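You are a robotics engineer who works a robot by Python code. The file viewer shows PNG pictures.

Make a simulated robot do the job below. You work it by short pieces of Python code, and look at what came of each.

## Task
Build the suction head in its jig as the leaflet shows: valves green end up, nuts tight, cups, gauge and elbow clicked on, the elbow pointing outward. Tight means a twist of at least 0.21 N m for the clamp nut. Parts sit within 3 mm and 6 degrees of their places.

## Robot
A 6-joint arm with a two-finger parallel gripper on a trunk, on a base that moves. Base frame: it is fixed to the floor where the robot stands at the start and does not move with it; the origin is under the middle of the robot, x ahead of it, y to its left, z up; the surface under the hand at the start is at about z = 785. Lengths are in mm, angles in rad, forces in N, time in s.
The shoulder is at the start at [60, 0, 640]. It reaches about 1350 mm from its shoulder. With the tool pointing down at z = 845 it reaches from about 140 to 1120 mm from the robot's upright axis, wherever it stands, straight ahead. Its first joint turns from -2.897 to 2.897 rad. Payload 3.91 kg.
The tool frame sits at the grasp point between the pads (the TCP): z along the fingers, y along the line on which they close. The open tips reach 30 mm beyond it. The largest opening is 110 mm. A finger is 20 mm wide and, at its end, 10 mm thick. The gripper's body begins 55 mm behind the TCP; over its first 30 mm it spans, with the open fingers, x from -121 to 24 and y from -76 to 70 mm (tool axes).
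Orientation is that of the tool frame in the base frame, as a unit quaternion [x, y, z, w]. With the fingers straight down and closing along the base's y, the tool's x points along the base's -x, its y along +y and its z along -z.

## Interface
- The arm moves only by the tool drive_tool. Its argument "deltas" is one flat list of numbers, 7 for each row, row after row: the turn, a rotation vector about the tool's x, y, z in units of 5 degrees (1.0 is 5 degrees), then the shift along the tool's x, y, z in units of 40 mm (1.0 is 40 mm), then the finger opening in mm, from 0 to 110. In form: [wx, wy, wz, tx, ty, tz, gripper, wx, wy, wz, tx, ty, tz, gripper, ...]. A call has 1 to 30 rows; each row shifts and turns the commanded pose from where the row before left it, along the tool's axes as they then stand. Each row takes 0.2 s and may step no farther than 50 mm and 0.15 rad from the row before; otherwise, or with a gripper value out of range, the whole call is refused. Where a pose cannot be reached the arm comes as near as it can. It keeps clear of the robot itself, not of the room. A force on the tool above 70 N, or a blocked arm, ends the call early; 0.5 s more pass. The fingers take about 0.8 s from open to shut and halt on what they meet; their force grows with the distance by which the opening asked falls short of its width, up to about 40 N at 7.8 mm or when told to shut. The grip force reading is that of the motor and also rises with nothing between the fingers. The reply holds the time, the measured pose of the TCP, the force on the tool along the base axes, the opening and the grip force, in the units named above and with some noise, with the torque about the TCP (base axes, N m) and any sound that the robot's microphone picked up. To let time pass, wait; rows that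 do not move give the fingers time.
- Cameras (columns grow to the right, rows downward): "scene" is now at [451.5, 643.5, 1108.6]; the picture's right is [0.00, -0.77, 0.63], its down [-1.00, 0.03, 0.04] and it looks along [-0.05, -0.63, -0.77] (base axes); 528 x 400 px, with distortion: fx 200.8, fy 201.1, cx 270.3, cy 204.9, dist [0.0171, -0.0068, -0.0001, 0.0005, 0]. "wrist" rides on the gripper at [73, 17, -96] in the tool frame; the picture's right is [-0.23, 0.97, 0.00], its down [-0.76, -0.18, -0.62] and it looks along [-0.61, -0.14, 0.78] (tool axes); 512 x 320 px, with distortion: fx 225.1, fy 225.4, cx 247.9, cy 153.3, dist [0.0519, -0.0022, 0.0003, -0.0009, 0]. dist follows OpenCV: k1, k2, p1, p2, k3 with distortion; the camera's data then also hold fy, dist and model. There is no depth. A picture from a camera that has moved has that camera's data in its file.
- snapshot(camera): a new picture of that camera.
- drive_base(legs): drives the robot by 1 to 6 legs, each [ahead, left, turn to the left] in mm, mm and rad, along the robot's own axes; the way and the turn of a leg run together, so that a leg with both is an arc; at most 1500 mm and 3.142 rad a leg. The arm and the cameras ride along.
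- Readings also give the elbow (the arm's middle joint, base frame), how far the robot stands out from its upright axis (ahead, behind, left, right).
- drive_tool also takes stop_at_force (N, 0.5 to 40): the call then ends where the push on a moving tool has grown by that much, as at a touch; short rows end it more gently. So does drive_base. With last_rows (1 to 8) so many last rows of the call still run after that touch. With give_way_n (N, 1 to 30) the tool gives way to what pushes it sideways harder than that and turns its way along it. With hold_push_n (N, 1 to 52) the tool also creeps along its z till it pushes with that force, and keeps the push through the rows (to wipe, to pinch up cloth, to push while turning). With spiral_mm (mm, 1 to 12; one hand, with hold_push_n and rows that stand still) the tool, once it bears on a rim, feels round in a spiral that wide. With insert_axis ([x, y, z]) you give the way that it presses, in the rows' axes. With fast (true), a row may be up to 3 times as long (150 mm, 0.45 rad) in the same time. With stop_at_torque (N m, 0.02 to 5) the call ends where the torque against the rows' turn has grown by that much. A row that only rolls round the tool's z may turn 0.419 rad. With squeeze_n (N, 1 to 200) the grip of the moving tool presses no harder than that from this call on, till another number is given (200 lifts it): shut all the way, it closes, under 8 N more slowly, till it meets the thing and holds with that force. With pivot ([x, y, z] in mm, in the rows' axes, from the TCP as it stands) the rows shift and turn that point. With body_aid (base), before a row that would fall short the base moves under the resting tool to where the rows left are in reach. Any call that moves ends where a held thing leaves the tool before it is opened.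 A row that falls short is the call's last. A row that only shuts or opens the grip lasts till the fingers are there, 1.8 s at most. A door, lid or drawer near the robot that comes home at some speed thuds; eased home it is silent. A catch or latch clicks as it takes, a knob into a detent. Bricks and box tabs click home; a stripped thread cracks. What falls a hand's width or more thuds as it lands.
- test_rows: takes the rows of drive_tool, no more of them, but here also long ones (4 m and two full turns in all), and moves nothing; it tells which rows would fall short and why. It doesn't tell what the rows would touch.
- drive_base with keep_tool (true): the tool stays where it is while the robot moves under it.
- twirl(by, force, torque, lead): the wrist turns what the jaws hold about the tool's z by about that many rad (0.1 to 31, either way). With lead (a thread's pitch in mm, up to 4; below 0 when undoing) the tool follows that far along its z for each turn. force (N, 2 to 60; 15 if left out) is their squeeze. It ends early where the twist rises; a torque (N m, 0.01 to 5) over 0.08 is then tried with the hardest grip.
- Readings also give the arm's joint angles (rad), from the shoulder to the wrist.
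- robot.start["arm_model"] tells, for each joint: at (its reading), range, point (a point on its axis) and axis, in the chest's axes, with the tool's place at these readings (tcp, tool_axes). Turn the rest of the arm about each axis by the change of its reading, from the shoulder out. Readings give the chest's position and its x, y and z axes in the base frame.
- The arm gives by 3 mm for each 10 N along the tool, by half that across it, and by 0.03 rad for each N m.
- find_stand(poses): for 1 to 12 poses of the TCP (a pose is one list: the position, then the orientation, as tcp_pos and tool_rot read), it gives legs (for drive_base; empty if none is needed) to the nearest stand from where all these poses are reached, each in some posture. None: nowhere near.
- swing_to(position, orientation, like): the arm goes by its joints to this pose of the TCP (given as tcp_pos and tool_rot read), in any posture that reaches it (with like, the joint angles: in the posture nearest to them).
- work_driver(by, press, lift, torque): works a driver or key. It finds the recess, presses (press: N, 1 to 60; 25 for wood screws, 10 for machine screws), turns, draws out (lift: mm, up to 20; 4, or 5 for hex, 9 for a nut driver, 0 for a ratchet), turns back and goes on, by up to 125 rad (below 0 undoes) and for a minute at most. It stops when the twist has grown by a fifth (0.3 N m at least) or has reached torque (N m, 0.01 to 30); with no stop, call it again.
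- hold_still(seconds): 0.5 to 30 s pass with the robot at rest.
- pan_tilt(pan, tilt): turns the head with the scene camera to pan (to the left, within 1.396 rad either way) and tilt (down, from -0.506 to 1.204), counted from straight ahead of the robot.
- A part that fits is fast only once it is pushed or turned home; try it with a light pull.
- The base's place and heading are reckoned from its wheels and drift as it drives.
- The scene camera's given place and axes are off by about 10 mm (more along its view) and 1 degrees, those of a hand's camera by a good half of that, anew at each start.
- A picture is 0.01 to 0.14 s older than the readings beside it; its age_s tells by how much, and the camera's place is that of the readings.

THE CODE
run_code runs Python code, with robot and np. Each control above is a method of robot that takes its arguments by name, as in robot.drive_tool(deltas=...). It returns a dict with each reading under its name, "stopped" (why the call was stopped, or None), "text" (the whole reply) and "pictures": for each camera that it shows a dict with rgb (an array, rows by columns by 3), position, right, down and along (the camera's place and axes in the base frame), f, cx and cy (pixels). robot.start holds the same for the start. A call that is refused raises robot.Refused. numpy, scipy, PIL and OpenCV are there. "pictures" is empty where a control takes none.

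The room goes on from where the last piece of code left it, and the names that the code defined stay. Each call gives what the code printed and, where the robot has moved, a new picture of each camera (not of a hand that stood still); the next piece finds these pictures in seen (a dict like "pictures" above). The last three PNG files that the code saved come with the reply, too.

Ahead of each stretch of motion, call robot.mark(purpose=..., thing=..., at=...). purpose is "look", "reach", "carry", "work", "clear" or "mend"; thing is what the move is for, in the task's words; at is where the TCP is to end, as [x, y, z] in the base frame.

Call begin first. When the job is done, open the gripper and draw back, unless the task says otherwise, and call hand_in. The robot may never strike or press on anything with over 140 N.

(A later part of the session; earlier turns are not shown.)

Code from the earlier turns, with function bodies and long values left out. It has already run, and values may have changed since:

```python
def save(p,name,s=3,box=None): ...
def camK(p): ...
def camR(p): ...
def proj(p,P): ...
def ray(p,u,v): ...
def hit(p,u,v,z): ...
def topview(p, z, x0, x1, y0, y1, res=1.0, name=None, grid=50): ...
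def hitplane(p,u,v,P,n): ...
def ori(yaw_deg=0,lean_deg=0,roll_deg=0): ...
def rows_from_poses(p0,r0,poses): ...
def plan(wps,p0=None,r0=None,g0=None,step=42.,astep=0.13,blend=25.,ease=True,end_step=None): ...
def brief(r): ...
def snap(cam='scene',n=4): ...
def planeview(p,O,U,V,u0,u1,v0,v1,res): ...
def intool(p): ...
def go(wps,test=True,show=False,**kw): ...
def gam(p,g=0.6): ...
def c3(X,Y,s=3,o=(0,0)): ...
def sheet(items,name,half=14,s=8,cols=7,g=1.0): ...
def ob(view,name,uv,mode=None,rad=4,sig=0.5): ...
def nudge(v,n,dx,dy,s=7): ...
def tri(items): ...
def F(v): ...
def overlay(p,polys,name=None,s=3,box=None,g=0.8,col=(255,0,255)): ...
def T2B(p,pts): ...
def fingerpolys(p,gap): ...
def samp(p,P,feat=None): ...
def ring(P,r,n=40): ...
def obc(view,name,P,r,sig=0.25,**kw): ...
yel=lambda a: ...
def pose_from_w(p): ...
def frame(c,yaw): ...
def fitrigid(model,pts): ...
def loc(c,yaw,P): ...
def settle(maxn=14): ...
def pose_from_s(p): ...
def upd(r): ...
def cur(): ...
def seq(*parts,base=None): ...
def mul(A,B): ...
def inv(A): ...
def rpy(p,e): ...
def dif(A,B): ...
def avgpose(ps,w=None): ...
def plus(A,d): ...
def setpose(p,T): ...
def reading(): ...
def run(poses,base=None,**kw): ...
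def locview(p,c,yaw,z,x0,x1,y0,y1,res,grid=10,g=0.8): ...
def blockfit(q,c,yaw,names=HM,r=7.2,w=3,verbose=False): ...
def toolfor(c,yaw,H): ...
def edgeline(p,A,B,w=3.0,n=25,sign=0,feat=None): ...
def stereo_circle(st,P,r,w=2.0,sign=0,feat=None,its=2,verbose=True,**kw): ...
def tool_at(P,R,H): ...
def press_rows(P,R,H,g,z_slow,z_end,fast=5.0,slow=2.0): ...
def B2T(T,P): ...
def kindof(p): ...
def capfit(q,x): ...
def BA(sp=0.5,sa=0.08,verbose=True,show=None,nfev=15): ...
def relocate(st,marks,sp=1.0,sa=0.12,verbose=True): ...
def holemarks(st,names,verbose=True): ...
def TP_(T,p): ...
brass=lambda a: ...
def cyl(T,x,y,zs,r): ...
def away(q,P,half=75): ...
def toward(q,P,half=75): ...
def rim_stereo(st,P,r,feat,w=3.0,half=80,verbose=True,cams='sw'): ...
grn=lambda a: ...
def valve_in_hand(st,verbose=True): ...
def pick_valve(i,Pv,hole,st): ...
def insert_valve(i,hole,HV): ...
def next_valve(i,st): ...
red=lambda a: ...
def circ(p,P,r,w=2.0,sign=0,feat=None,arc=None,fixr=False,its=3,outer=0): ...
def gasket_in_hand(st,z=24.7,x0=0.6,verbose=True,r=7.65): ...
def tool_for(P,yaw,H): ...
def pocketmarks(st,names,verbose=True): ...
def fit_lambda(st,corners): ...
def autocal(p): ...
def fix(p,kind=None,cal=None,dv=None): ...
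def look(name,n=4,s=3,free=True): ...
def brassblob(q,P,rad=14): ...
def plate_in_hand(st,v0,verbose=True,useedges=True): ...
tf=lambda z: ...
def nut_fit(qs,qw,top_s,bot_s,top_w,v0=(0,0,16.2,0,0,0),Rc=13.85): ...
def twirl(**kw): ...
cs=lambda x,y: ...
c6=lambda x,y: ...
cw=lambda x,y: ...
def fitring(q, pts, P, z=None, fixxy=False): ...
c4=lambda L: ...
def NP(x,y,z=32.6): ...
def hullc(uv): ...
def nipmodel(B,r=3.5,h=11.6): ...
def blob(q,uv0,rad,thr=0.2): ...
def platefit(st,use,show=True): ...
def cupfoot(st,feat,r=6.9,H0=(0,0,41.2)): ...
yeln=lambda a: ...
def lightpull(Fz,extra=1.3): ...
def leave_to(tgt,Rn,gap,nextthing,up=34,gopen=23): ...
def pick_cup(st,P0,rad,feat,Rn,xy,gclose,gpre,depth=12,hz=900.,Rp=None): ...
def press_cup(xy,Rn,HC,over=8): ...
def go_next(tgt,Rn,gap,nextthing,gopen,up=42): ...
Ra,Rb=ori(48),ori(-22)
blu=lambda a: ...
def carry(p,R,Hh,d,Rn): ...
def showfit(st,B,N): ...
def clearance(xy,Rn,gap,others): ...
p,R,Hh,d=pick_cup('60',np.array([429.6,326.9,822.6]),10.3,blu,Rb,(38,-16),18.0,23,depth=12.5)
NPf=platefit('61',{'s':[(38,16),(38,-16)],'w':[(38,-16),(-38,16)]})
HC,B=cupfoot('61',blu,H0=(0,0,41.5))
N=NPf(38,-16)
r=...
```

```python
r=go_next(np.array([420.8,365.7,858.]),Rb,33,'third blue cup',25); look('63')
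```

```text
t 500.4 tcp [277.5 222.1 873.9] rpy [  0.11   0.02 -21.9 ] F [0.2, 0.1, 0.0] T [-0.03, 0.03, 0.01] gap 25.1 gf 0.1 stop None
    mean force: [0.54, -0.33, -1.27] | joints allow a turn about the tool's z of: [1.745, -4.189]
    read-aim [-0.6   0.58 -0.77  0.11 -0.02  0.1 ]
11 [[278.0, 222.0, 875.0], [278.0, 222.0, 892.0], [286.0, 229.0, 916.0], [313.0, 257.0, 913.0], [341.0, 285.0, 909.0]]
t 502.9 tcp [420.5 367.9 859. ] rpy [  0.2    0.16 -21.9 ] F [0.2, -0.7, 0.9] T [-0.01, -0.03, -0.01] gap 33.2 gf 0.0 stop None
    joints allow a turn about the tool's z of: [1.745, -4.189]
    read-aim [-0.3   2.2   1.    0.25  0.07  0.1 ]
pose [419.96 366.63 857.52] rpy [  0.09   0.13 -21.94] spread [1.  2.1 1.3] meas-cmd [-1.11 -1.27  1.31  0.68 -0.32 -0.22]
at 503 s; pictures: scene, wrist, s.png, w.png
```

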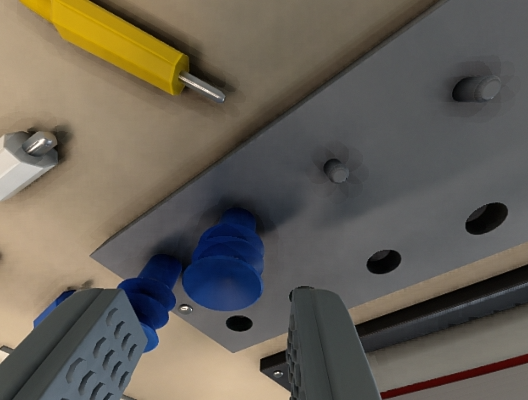

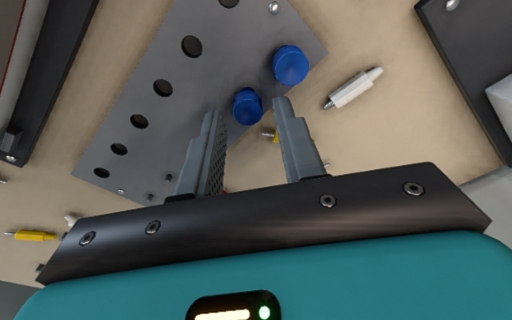

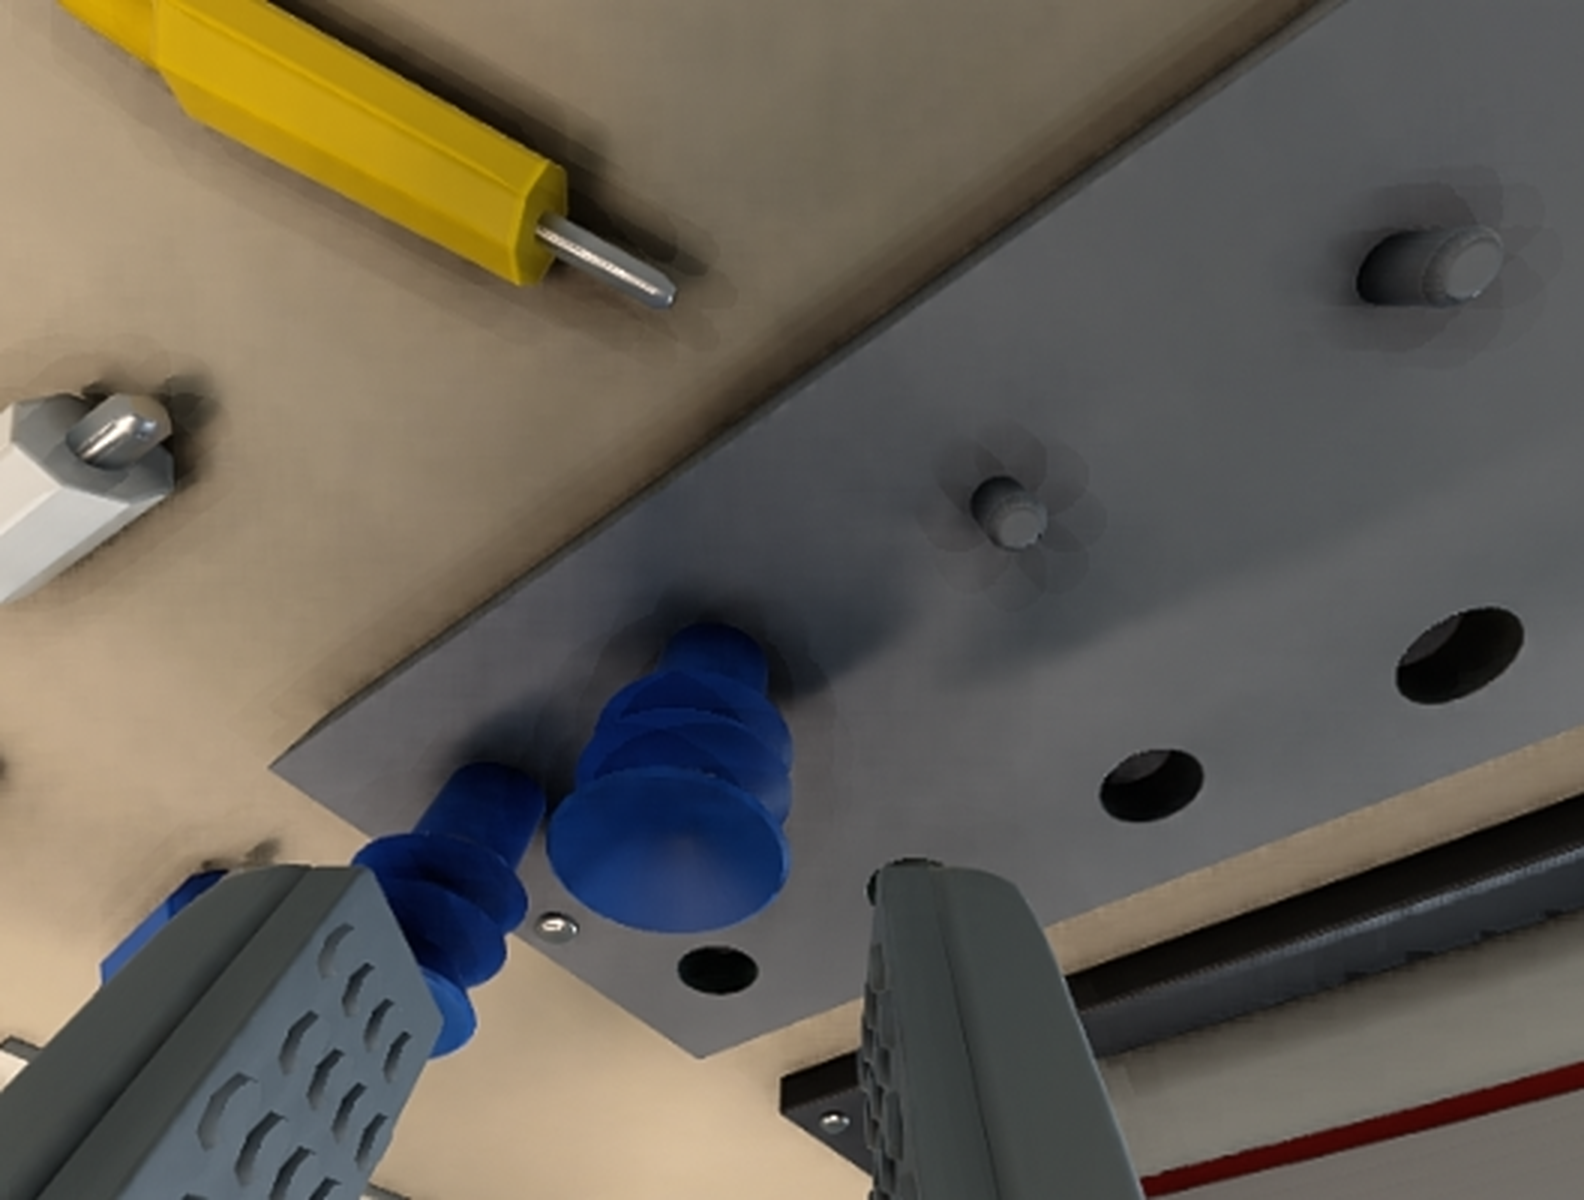

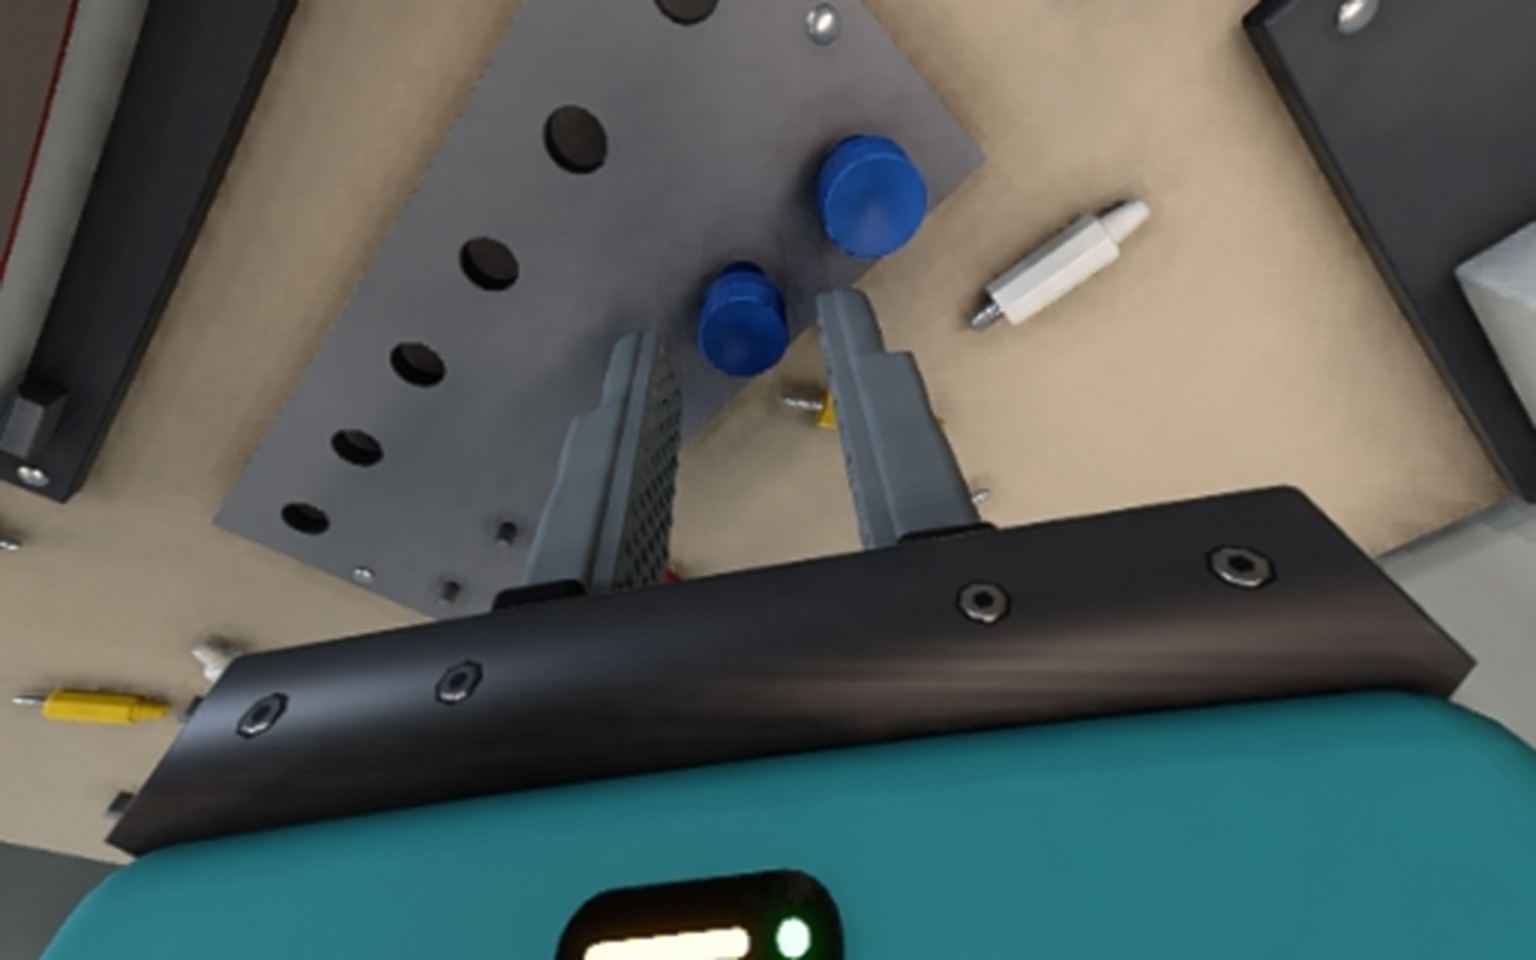

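```python
THING='third blue cup'
p,R,Hh,d=pick_cup('63',np.array([420.6,365.9,822.6]),10.3,blu,Rb,(-38,16),18.0,23,depth=12.5)
r=carry(p,R,Hh,d,Rb); look('64')
```

```text
rim [420.48 365.83 822.83] res [0.06, 0.06] miss [0.06 0.14 0.  ]
t 504.9 tcp [420.9 364.5 836.1] rpy [ -0.07  -0.25 -21.9 ] F [0.1, -0.8, 0.4] T [-0.02, 0.03, 0.03] gap 18.0 gf 39.7 stop None
    mean force: [-0.18, 0.0, 0.24] | joints allow a turn about the tool's z of: [1.745, -4.189]
    read-aim [ 0.42 -1.33  0.77 -0.16 -0.2   0.1 ]
t 507.4 tcp [293.7 300.8 900.9] rpy [ -0.02   0.11 -22.01] F [0.0, 0.0, -0.6] T [0.01, 0.0, 0.01] gap 18.0 gf 40.0 stop None
    joints allow a turn about the tool's z of: [1.571, -4.189]
    read-aim [ 0.78 -1.55  0.9   0.02  0.11 -0.01]
pose [293.21 302.32 901.22] rpy [ -0.04   0.11 -22.03] spread [1.5 2.3 1.7] meas-cmd [-1.83 -2.26 -0.2   0.56 -0.35 -0.28]
at 507 s; pictures: scene, wrist, s.png, w.png
```

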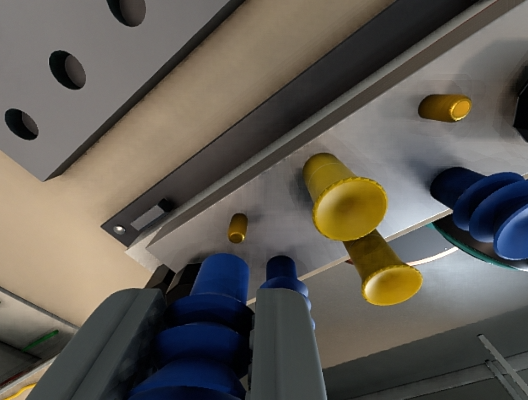

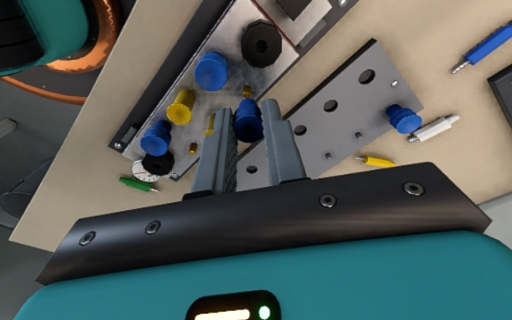

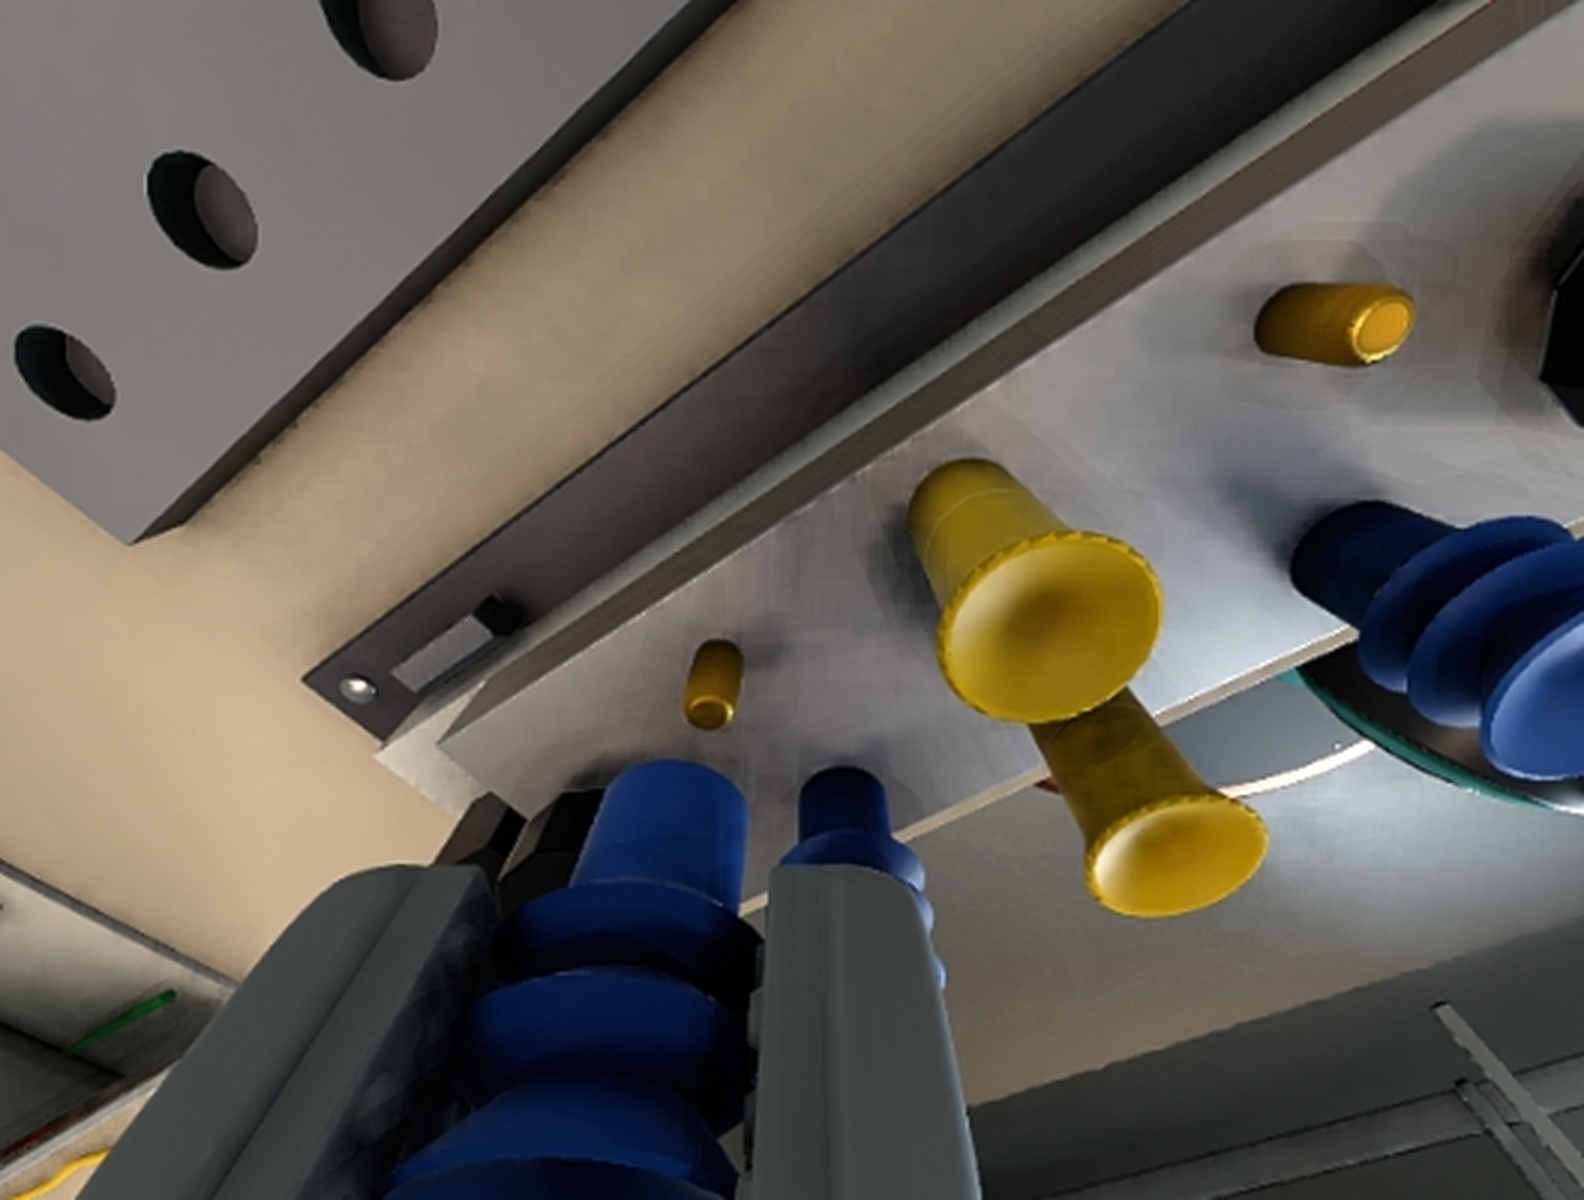

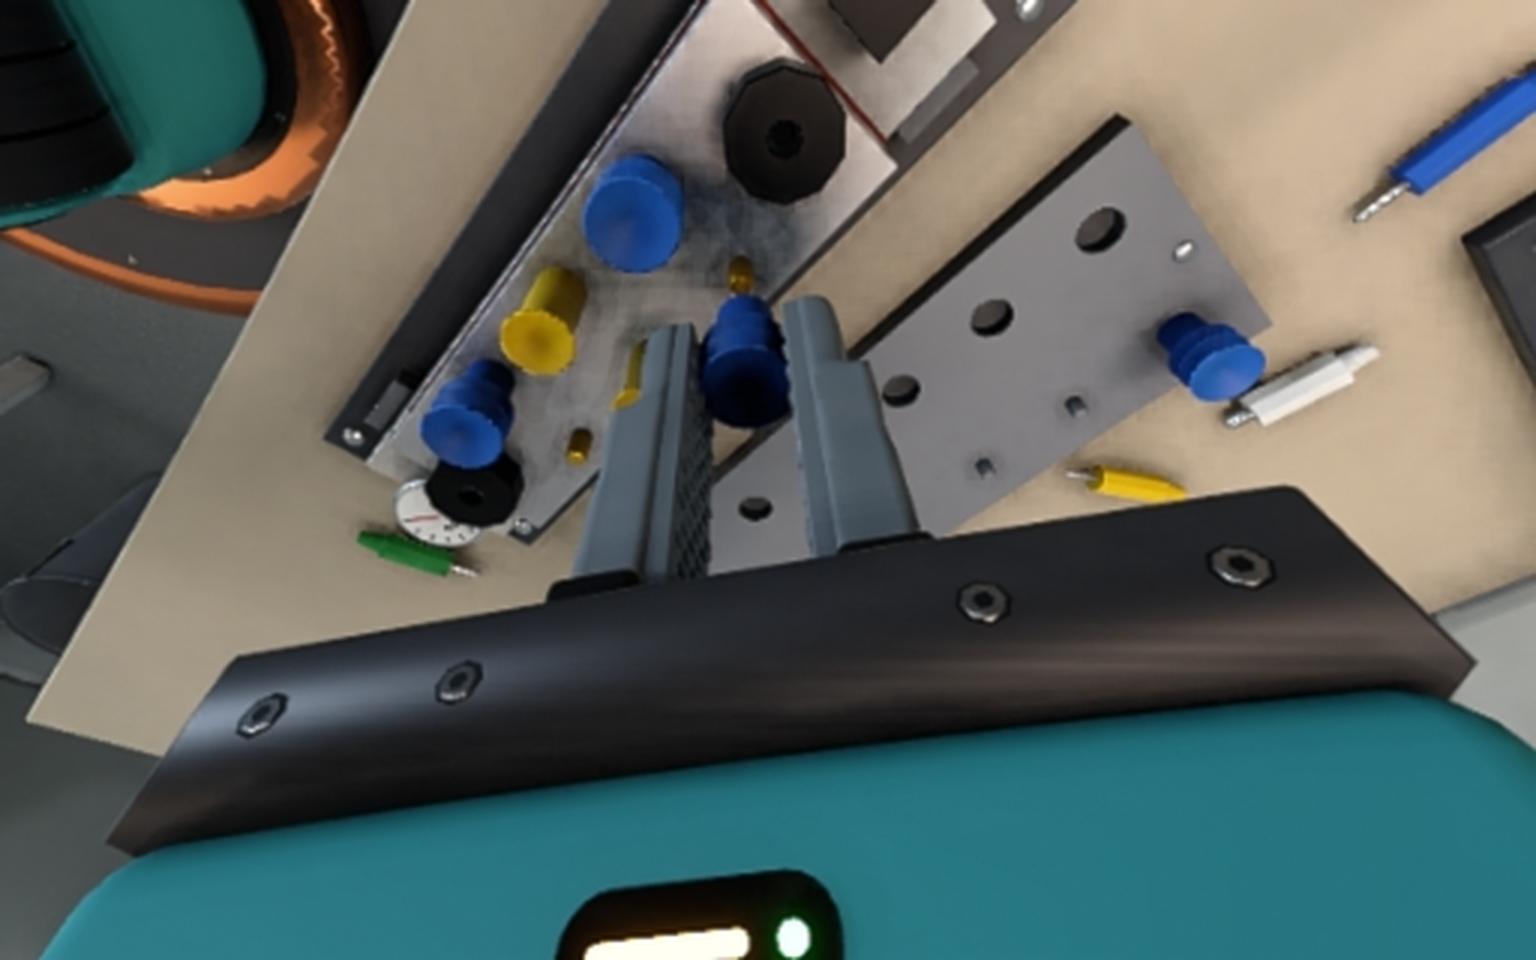

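```python
NPf=platefit('64',{'s':[(38,16),(-38,16)],'w':[(38,16),(-38,16)]})
HC,B=cupfoot('64',blu,H0=(0,0,41.5)); N=NPf(-38,16); print(N,B)
showfit('64',B,N)
```

```text
plate [-0.17 -0.39  0.97 -0.1 ]
   ('s', 38, 16) [ 0. -0.] 0.96
   ('s', -38, 16) [ 0.1  -0.01] 0.96
   ('w', 38, 16) [ 0.16 -0.26] 0.7
   ('w', -38, 16) [0.07 0.08] 0.73
foot in hand [ 0.12  0.07 40.73] res [0.03, 0.07] miss [0.03 0.07 0.  ]
[291.72168763 302.53169357 843.55758209] [293.03750338 302.42912307 860.49182393]
at 507 s; pictures: a.png, b.png
```

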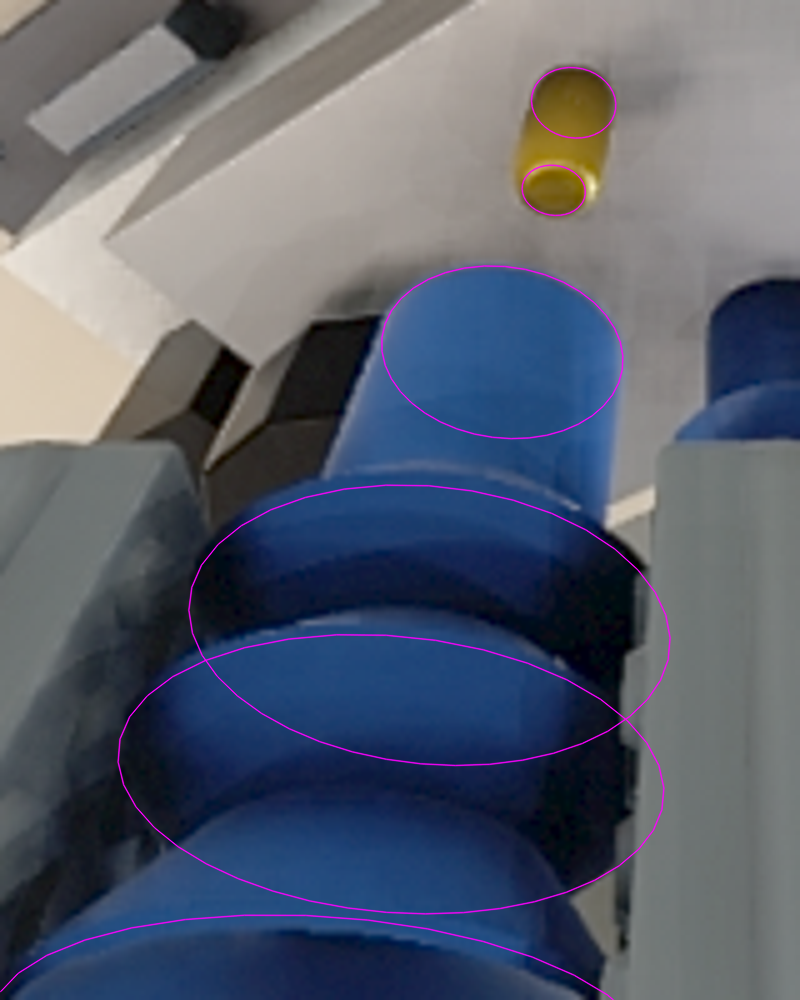

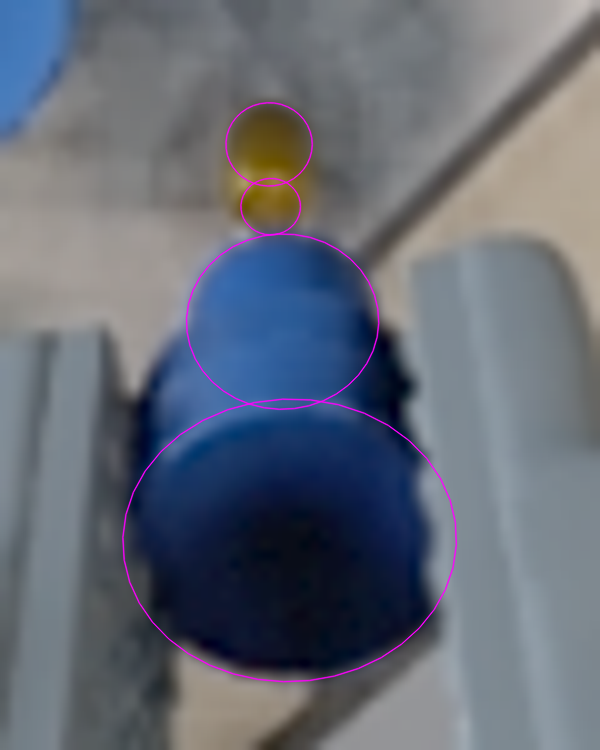

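```python
r=press_cup((-38,16),Rb,HC,over=7.5)
if 'snap' in r['text'] and not r['stopped']:
    r=lightpull(r['force'][2],1.6)
look('65',free=False,s=0)
```

```text
t 511.0 tcp [291.6 301.9 872.5] rpy [  0.04  -0.22 -22.01] F [0.3, -1.9, 17.3] T [-0.1, -0.04, 0.0] gap 18.0 gf 39.8 stop None
    joints allow a turn about the tool's z of: [1.571, -4.189] | heard: snap
    read-aim [-0.21 -0.53  7.31 -0.04 -0.22 -0.01]
foot z 831.8 plate 832.0 heard snap
t 512.1 tcp [291.6 302.2 872.5] rpy [  0.04  -0.22 -22.01] F [-0.2, -1.2, -2.6] T [0.02, -0.09, 0.02] gap 18.0 gf 39.9 stop None
    mean force: [-0.03, -1.55, -2.15] | joints allow a turn about the tool's z of: [1.571, -4.189]
    read-aim [-0.21 -0.23 -0.95 -0.04 -0.22 -0.01]
pose [291.47 302.43 871.95] rpy [  0.03  -0.12 -21.95] spread [0.7 0.6 0.9]
at 512 s; pictures: scene, wrist
```

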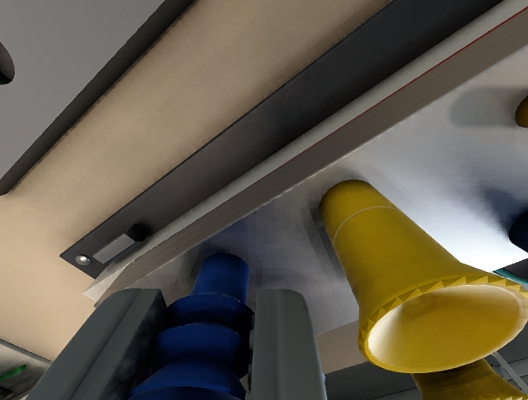

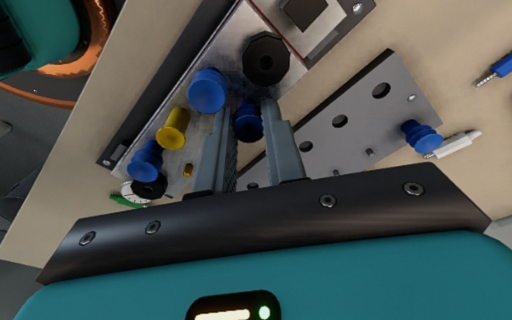

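```python
Rm=ori(13)
r=go_next(np.array([411.8,404.9,858.]),Rm,33,'last blue cup',25); look('66')
```

```text
t 512.7 tcp [293.1 302.  873.2] rpy [  0.04  -0.22 -22.01] F [0.1, -0.7, 0.3] T [0.0, -0.04, 0.0] gap 25.4 gf 0.0 stop None
    mean force: [0.2, -0.89, -1.31] | joints allow a turn about the tool's z of: [1.571, -4.189]
    read-aim [ 1.29 -0.43 -0.25 -0.04 -0.22 -0.01]
11 [[292.0, 302.0, 873.0], [292.0, 302.0, 891.0], [298.0, 308.0, 914.0], [321.0, 327.0, 912.0], [344.0, 347.0, 909.0]]
t 515.2 tcp [412.6 405.4 858.4] rpy [-0.15 -0.33 12.74] F [0.7, -0.3, -0.3] T [0.0, 0.0, -0.01] gap 33.3 gf 0.1 stop None
    joints allow a turn about the tool's z of: [2.269, -3.491]
    read-aim [ 0.8   0.5   0.4  -0.07 -0.35 -0.26]
pose [411.91 405.47 857.46] rpy [-0.07 -0.2  12.87] spread [0.6 0.4 0.8] meas-cmd [-0.38 -1.52  1.72  0.54 -0.68 -0.47]
at 515 s; pictures: scene, wrist, s.png, w.png
```

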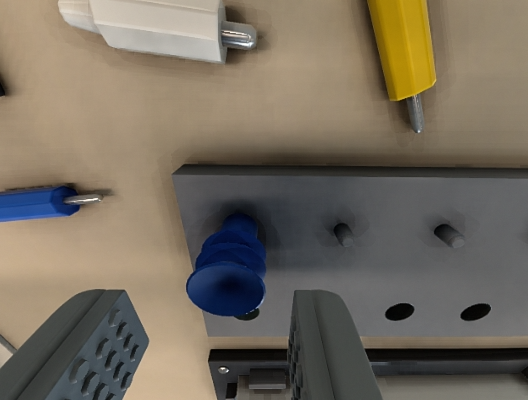

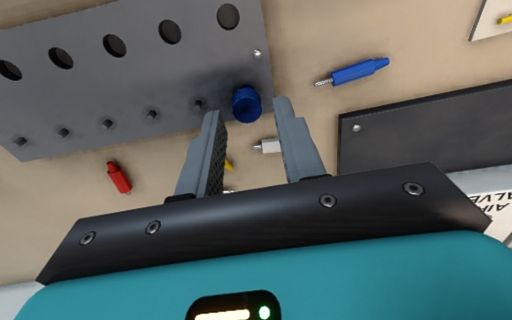

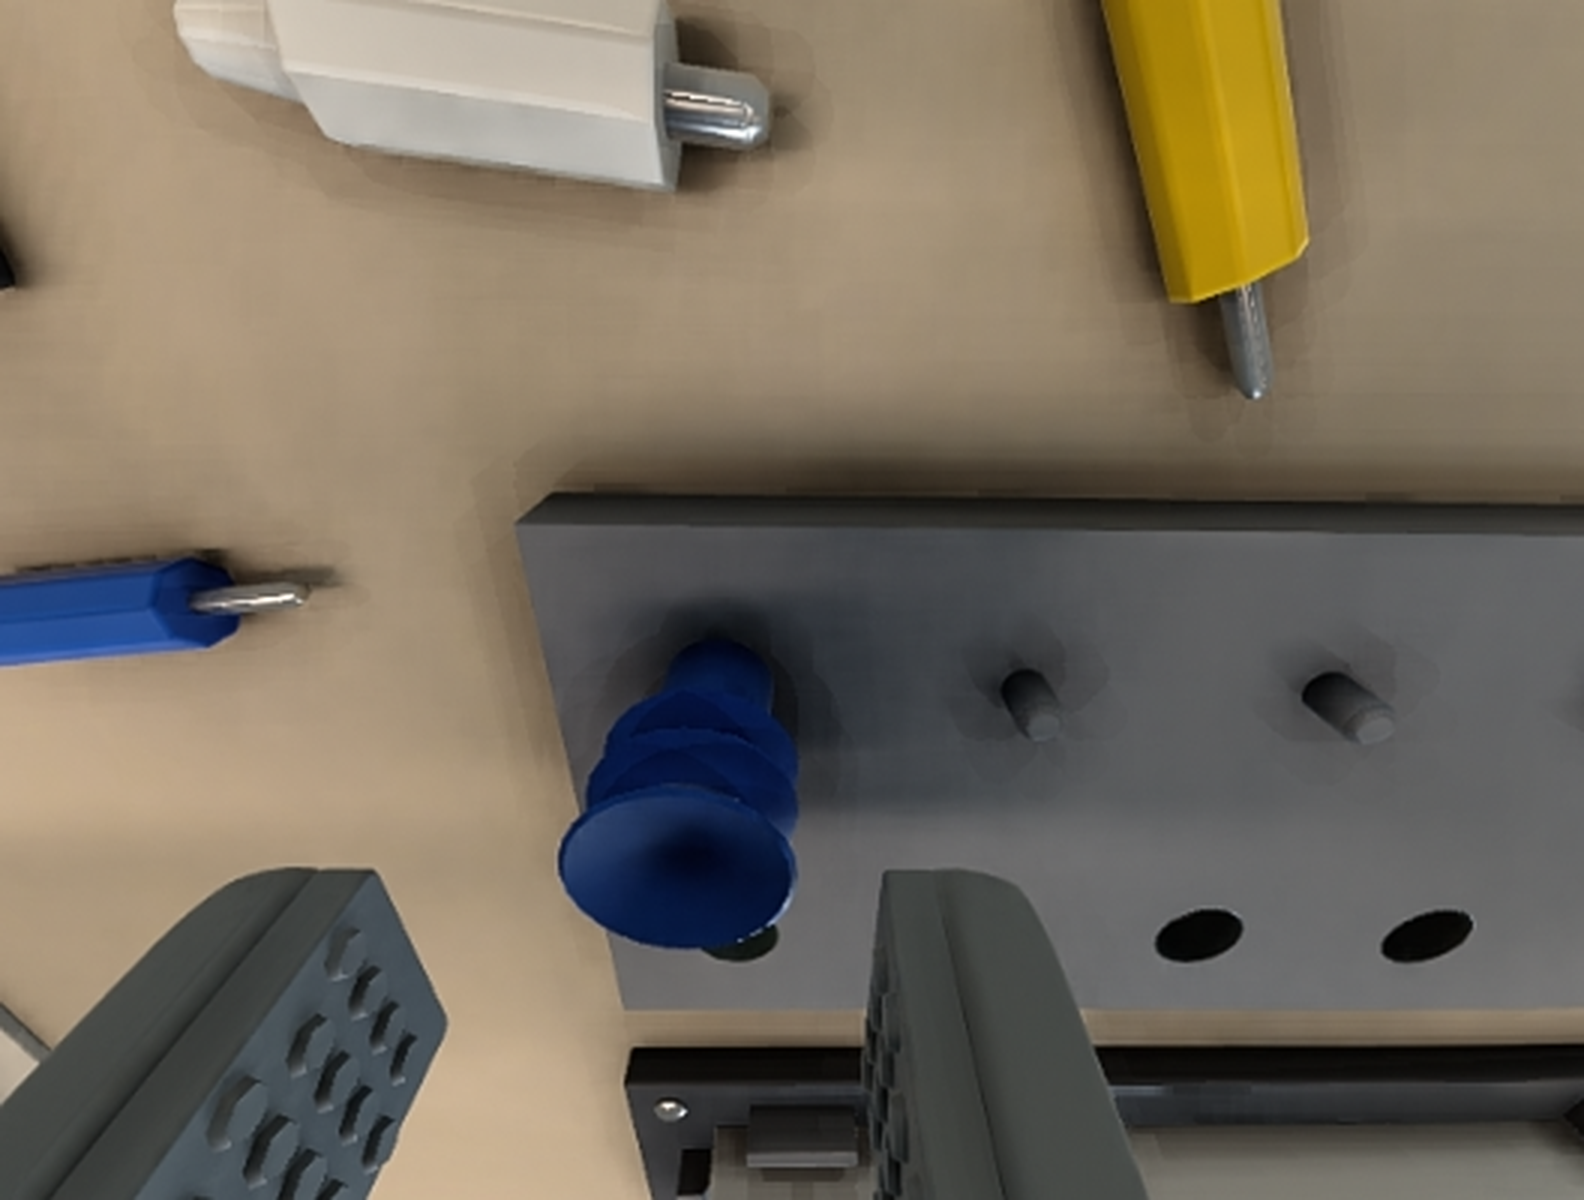

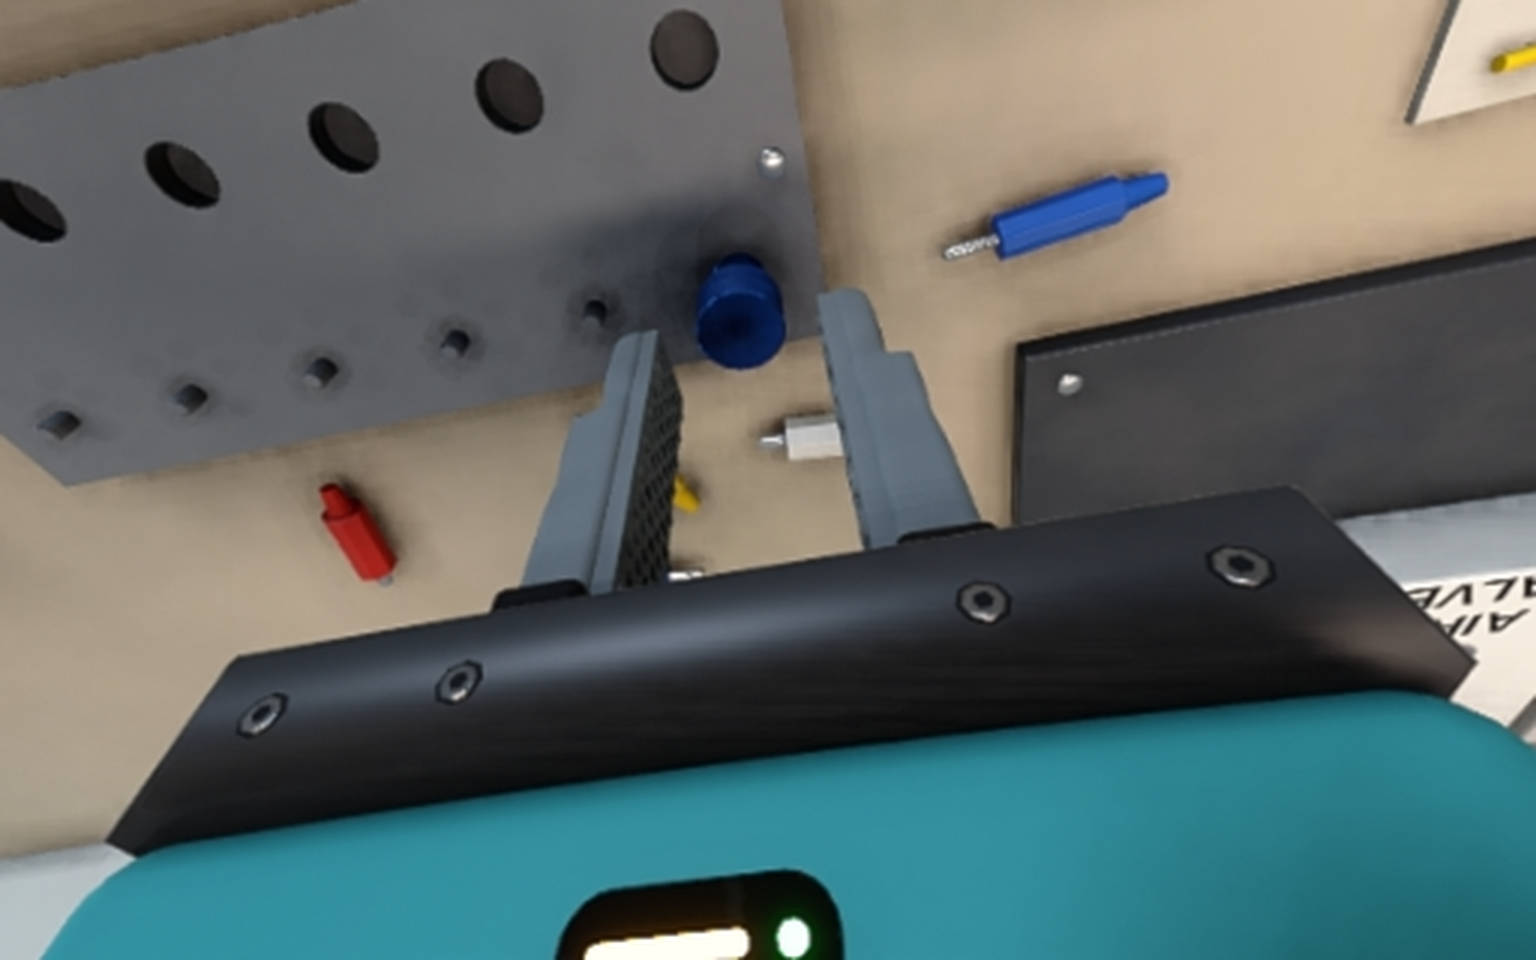

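```python
THING='last blue cup'
p,R,Hh,d=pick_cup('66',np.array([411.5,404.7,822.6]),10.3,blu,Rm,(38,16),18.0,23,depth=12.5)
r=carry(p,R,Hh,d,Ra); look('67')
```

```text
rim [411.13 404.32 822.67] res [0.06, 0.1] miss [-0.02  0.23  0.  ]
t 517.2 tcp [411.8 404.9 836.4] rpy [ 0.31 -0.27 13.33] F [-0.2, -0.3, 0.2] T [-0.02, -0.01, 0.0] gap 18.2 gf 40.3 stop None
    mean force: [0.1, -0.07, -0.16] | joints allow a turn about the tool's z of: [2.269, -3.491]
    read-aim [ 0.67  0.58  1.23  0.37 -0.19  0.33]
t 520.1 tcp [309.6 226.9 901.5] rpy [ 0.    0.   48.05] F [0.8, -0.5, 0.6] T [0.03, 0.0, 0.02] gap 18.2 gf 40.3 stop None
    joints allow a turn about the tool's z of: [2.967, -2.793]
    read-aim [-0.46 -1.41  1.5   0.    0.    0.05]
pose [310.35 227.53 901.77] rpy [-0.    0.1  48.01] spread [0.6 0.4 0.2] meas-cmd [-2.31 -2.94 -0.69  0.64 -0.55 -0.2 ]
at 520 s; pictures: scene, wrist, s.png, w.png
```

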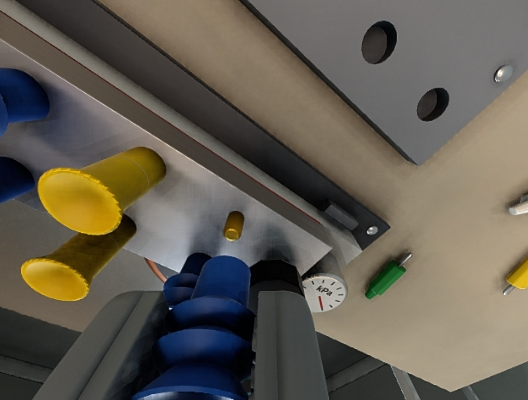

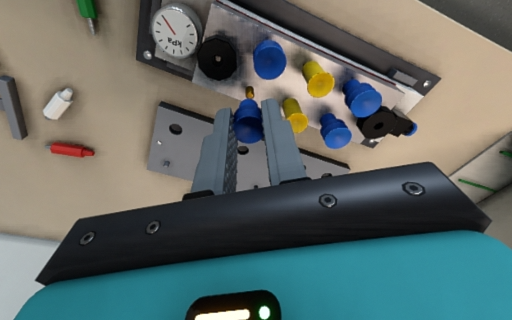

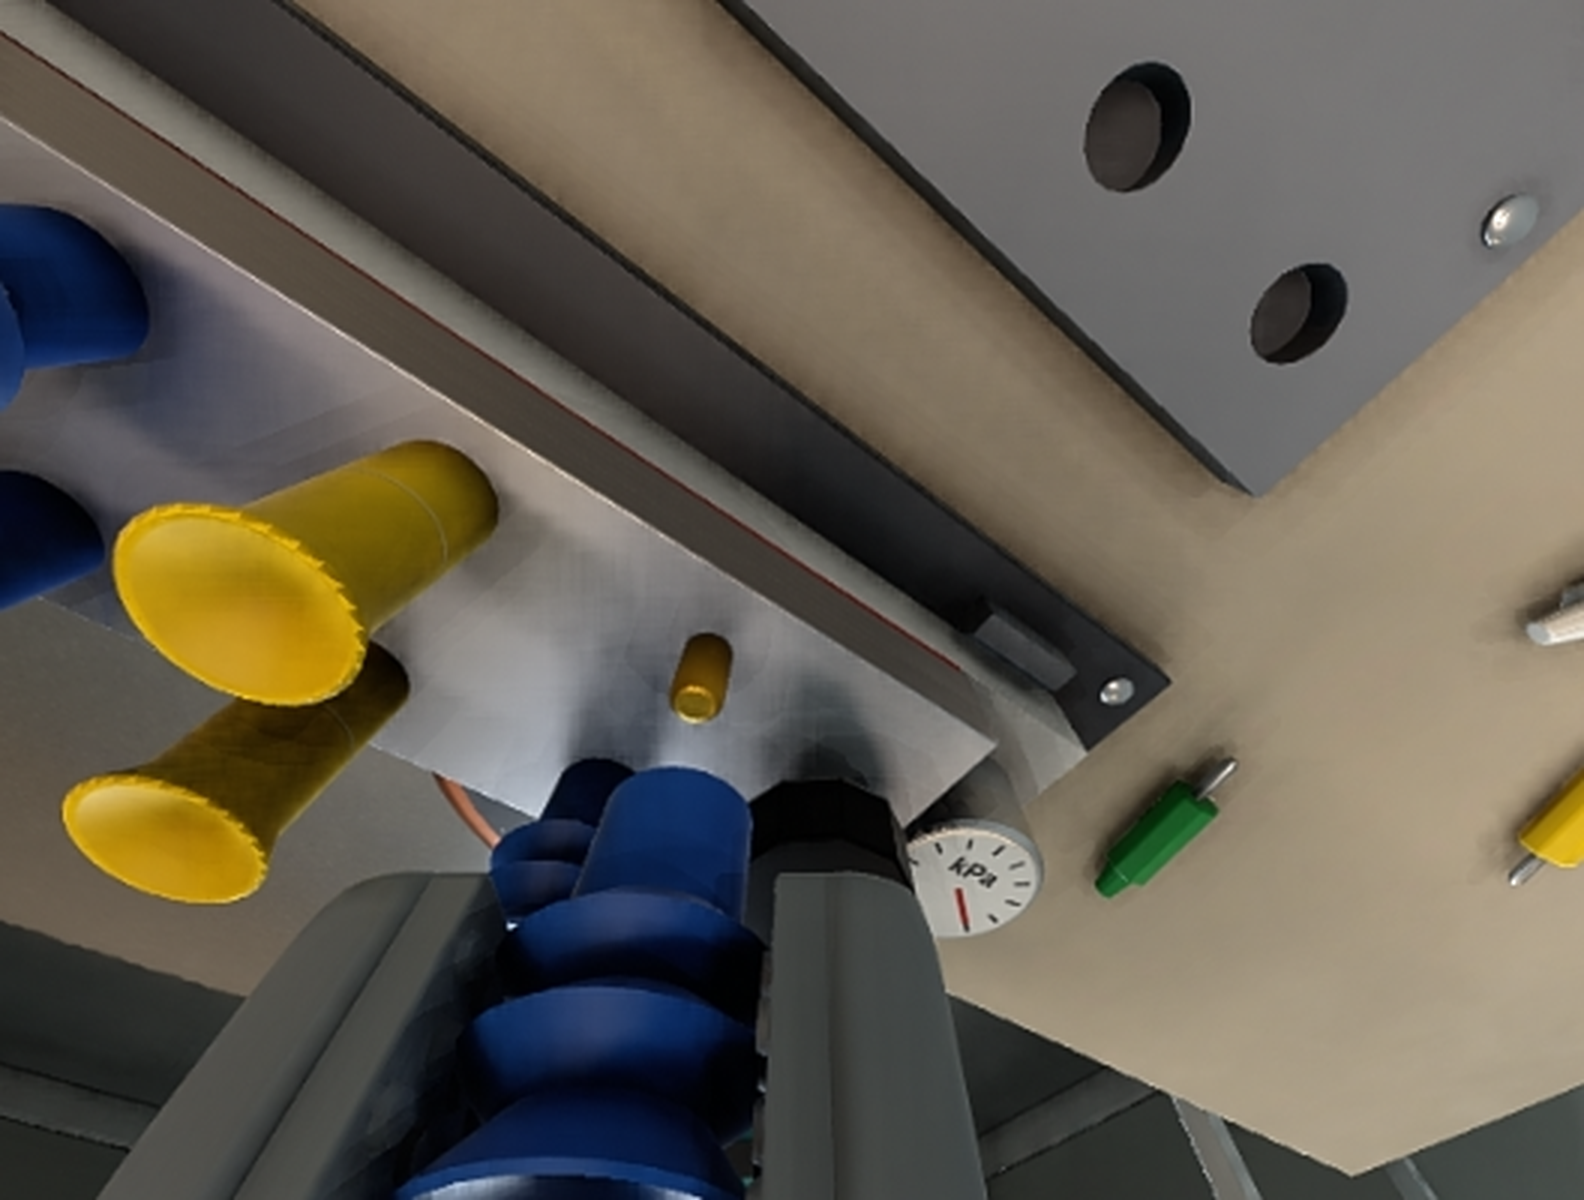

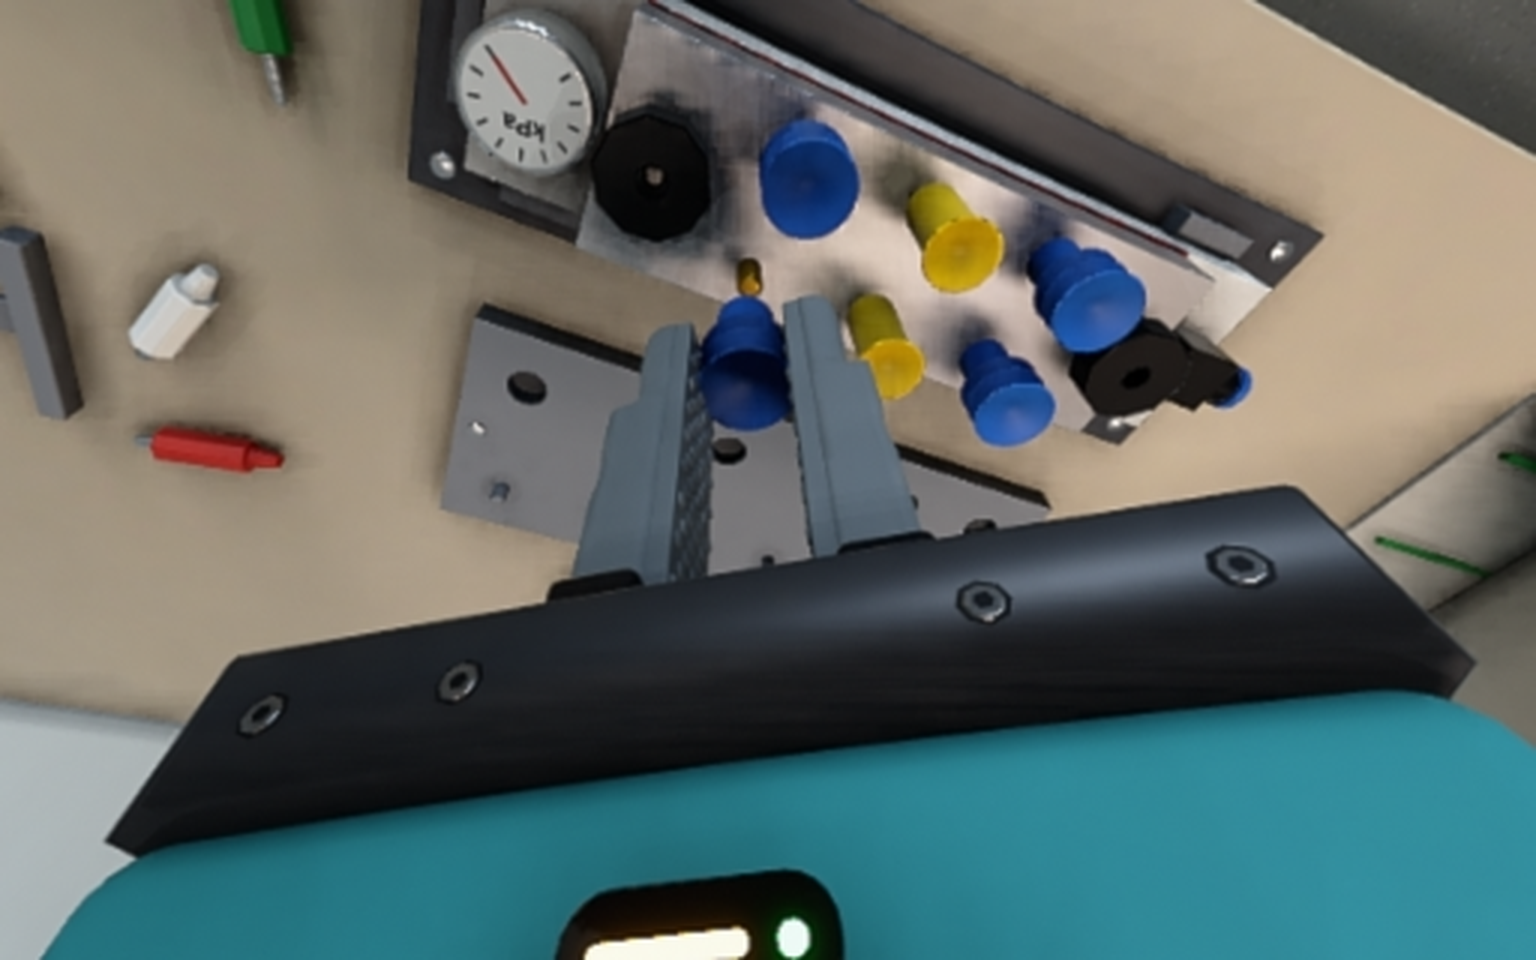

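```python
NPf=platefit('67',{'s':[(38,16)],'w':[(38,16)]})
HC,B=cupfoot('67',blu,H0=(0,0,41.0)); N=NPf(38,16); print(N,B)
showfit('67',B,N)
```

```text
plate [-0.19 -0.17  0.45 -0.  ]
   ('s', 38, 16) [-0.02 -0.05] 0.91
   ('w', 38, 16) [-0.05 -0.08] 0.75
foot in hand [-0.16  0.13 40.38] res [0.03, 0.12] miss [ 0.05 -0.09  0.  ]
[309.01090127 228.57120943 843.03985131] [310.30850986 227.67954137 861.39485984]
at 520 s; pictures: a.png, b.png
```

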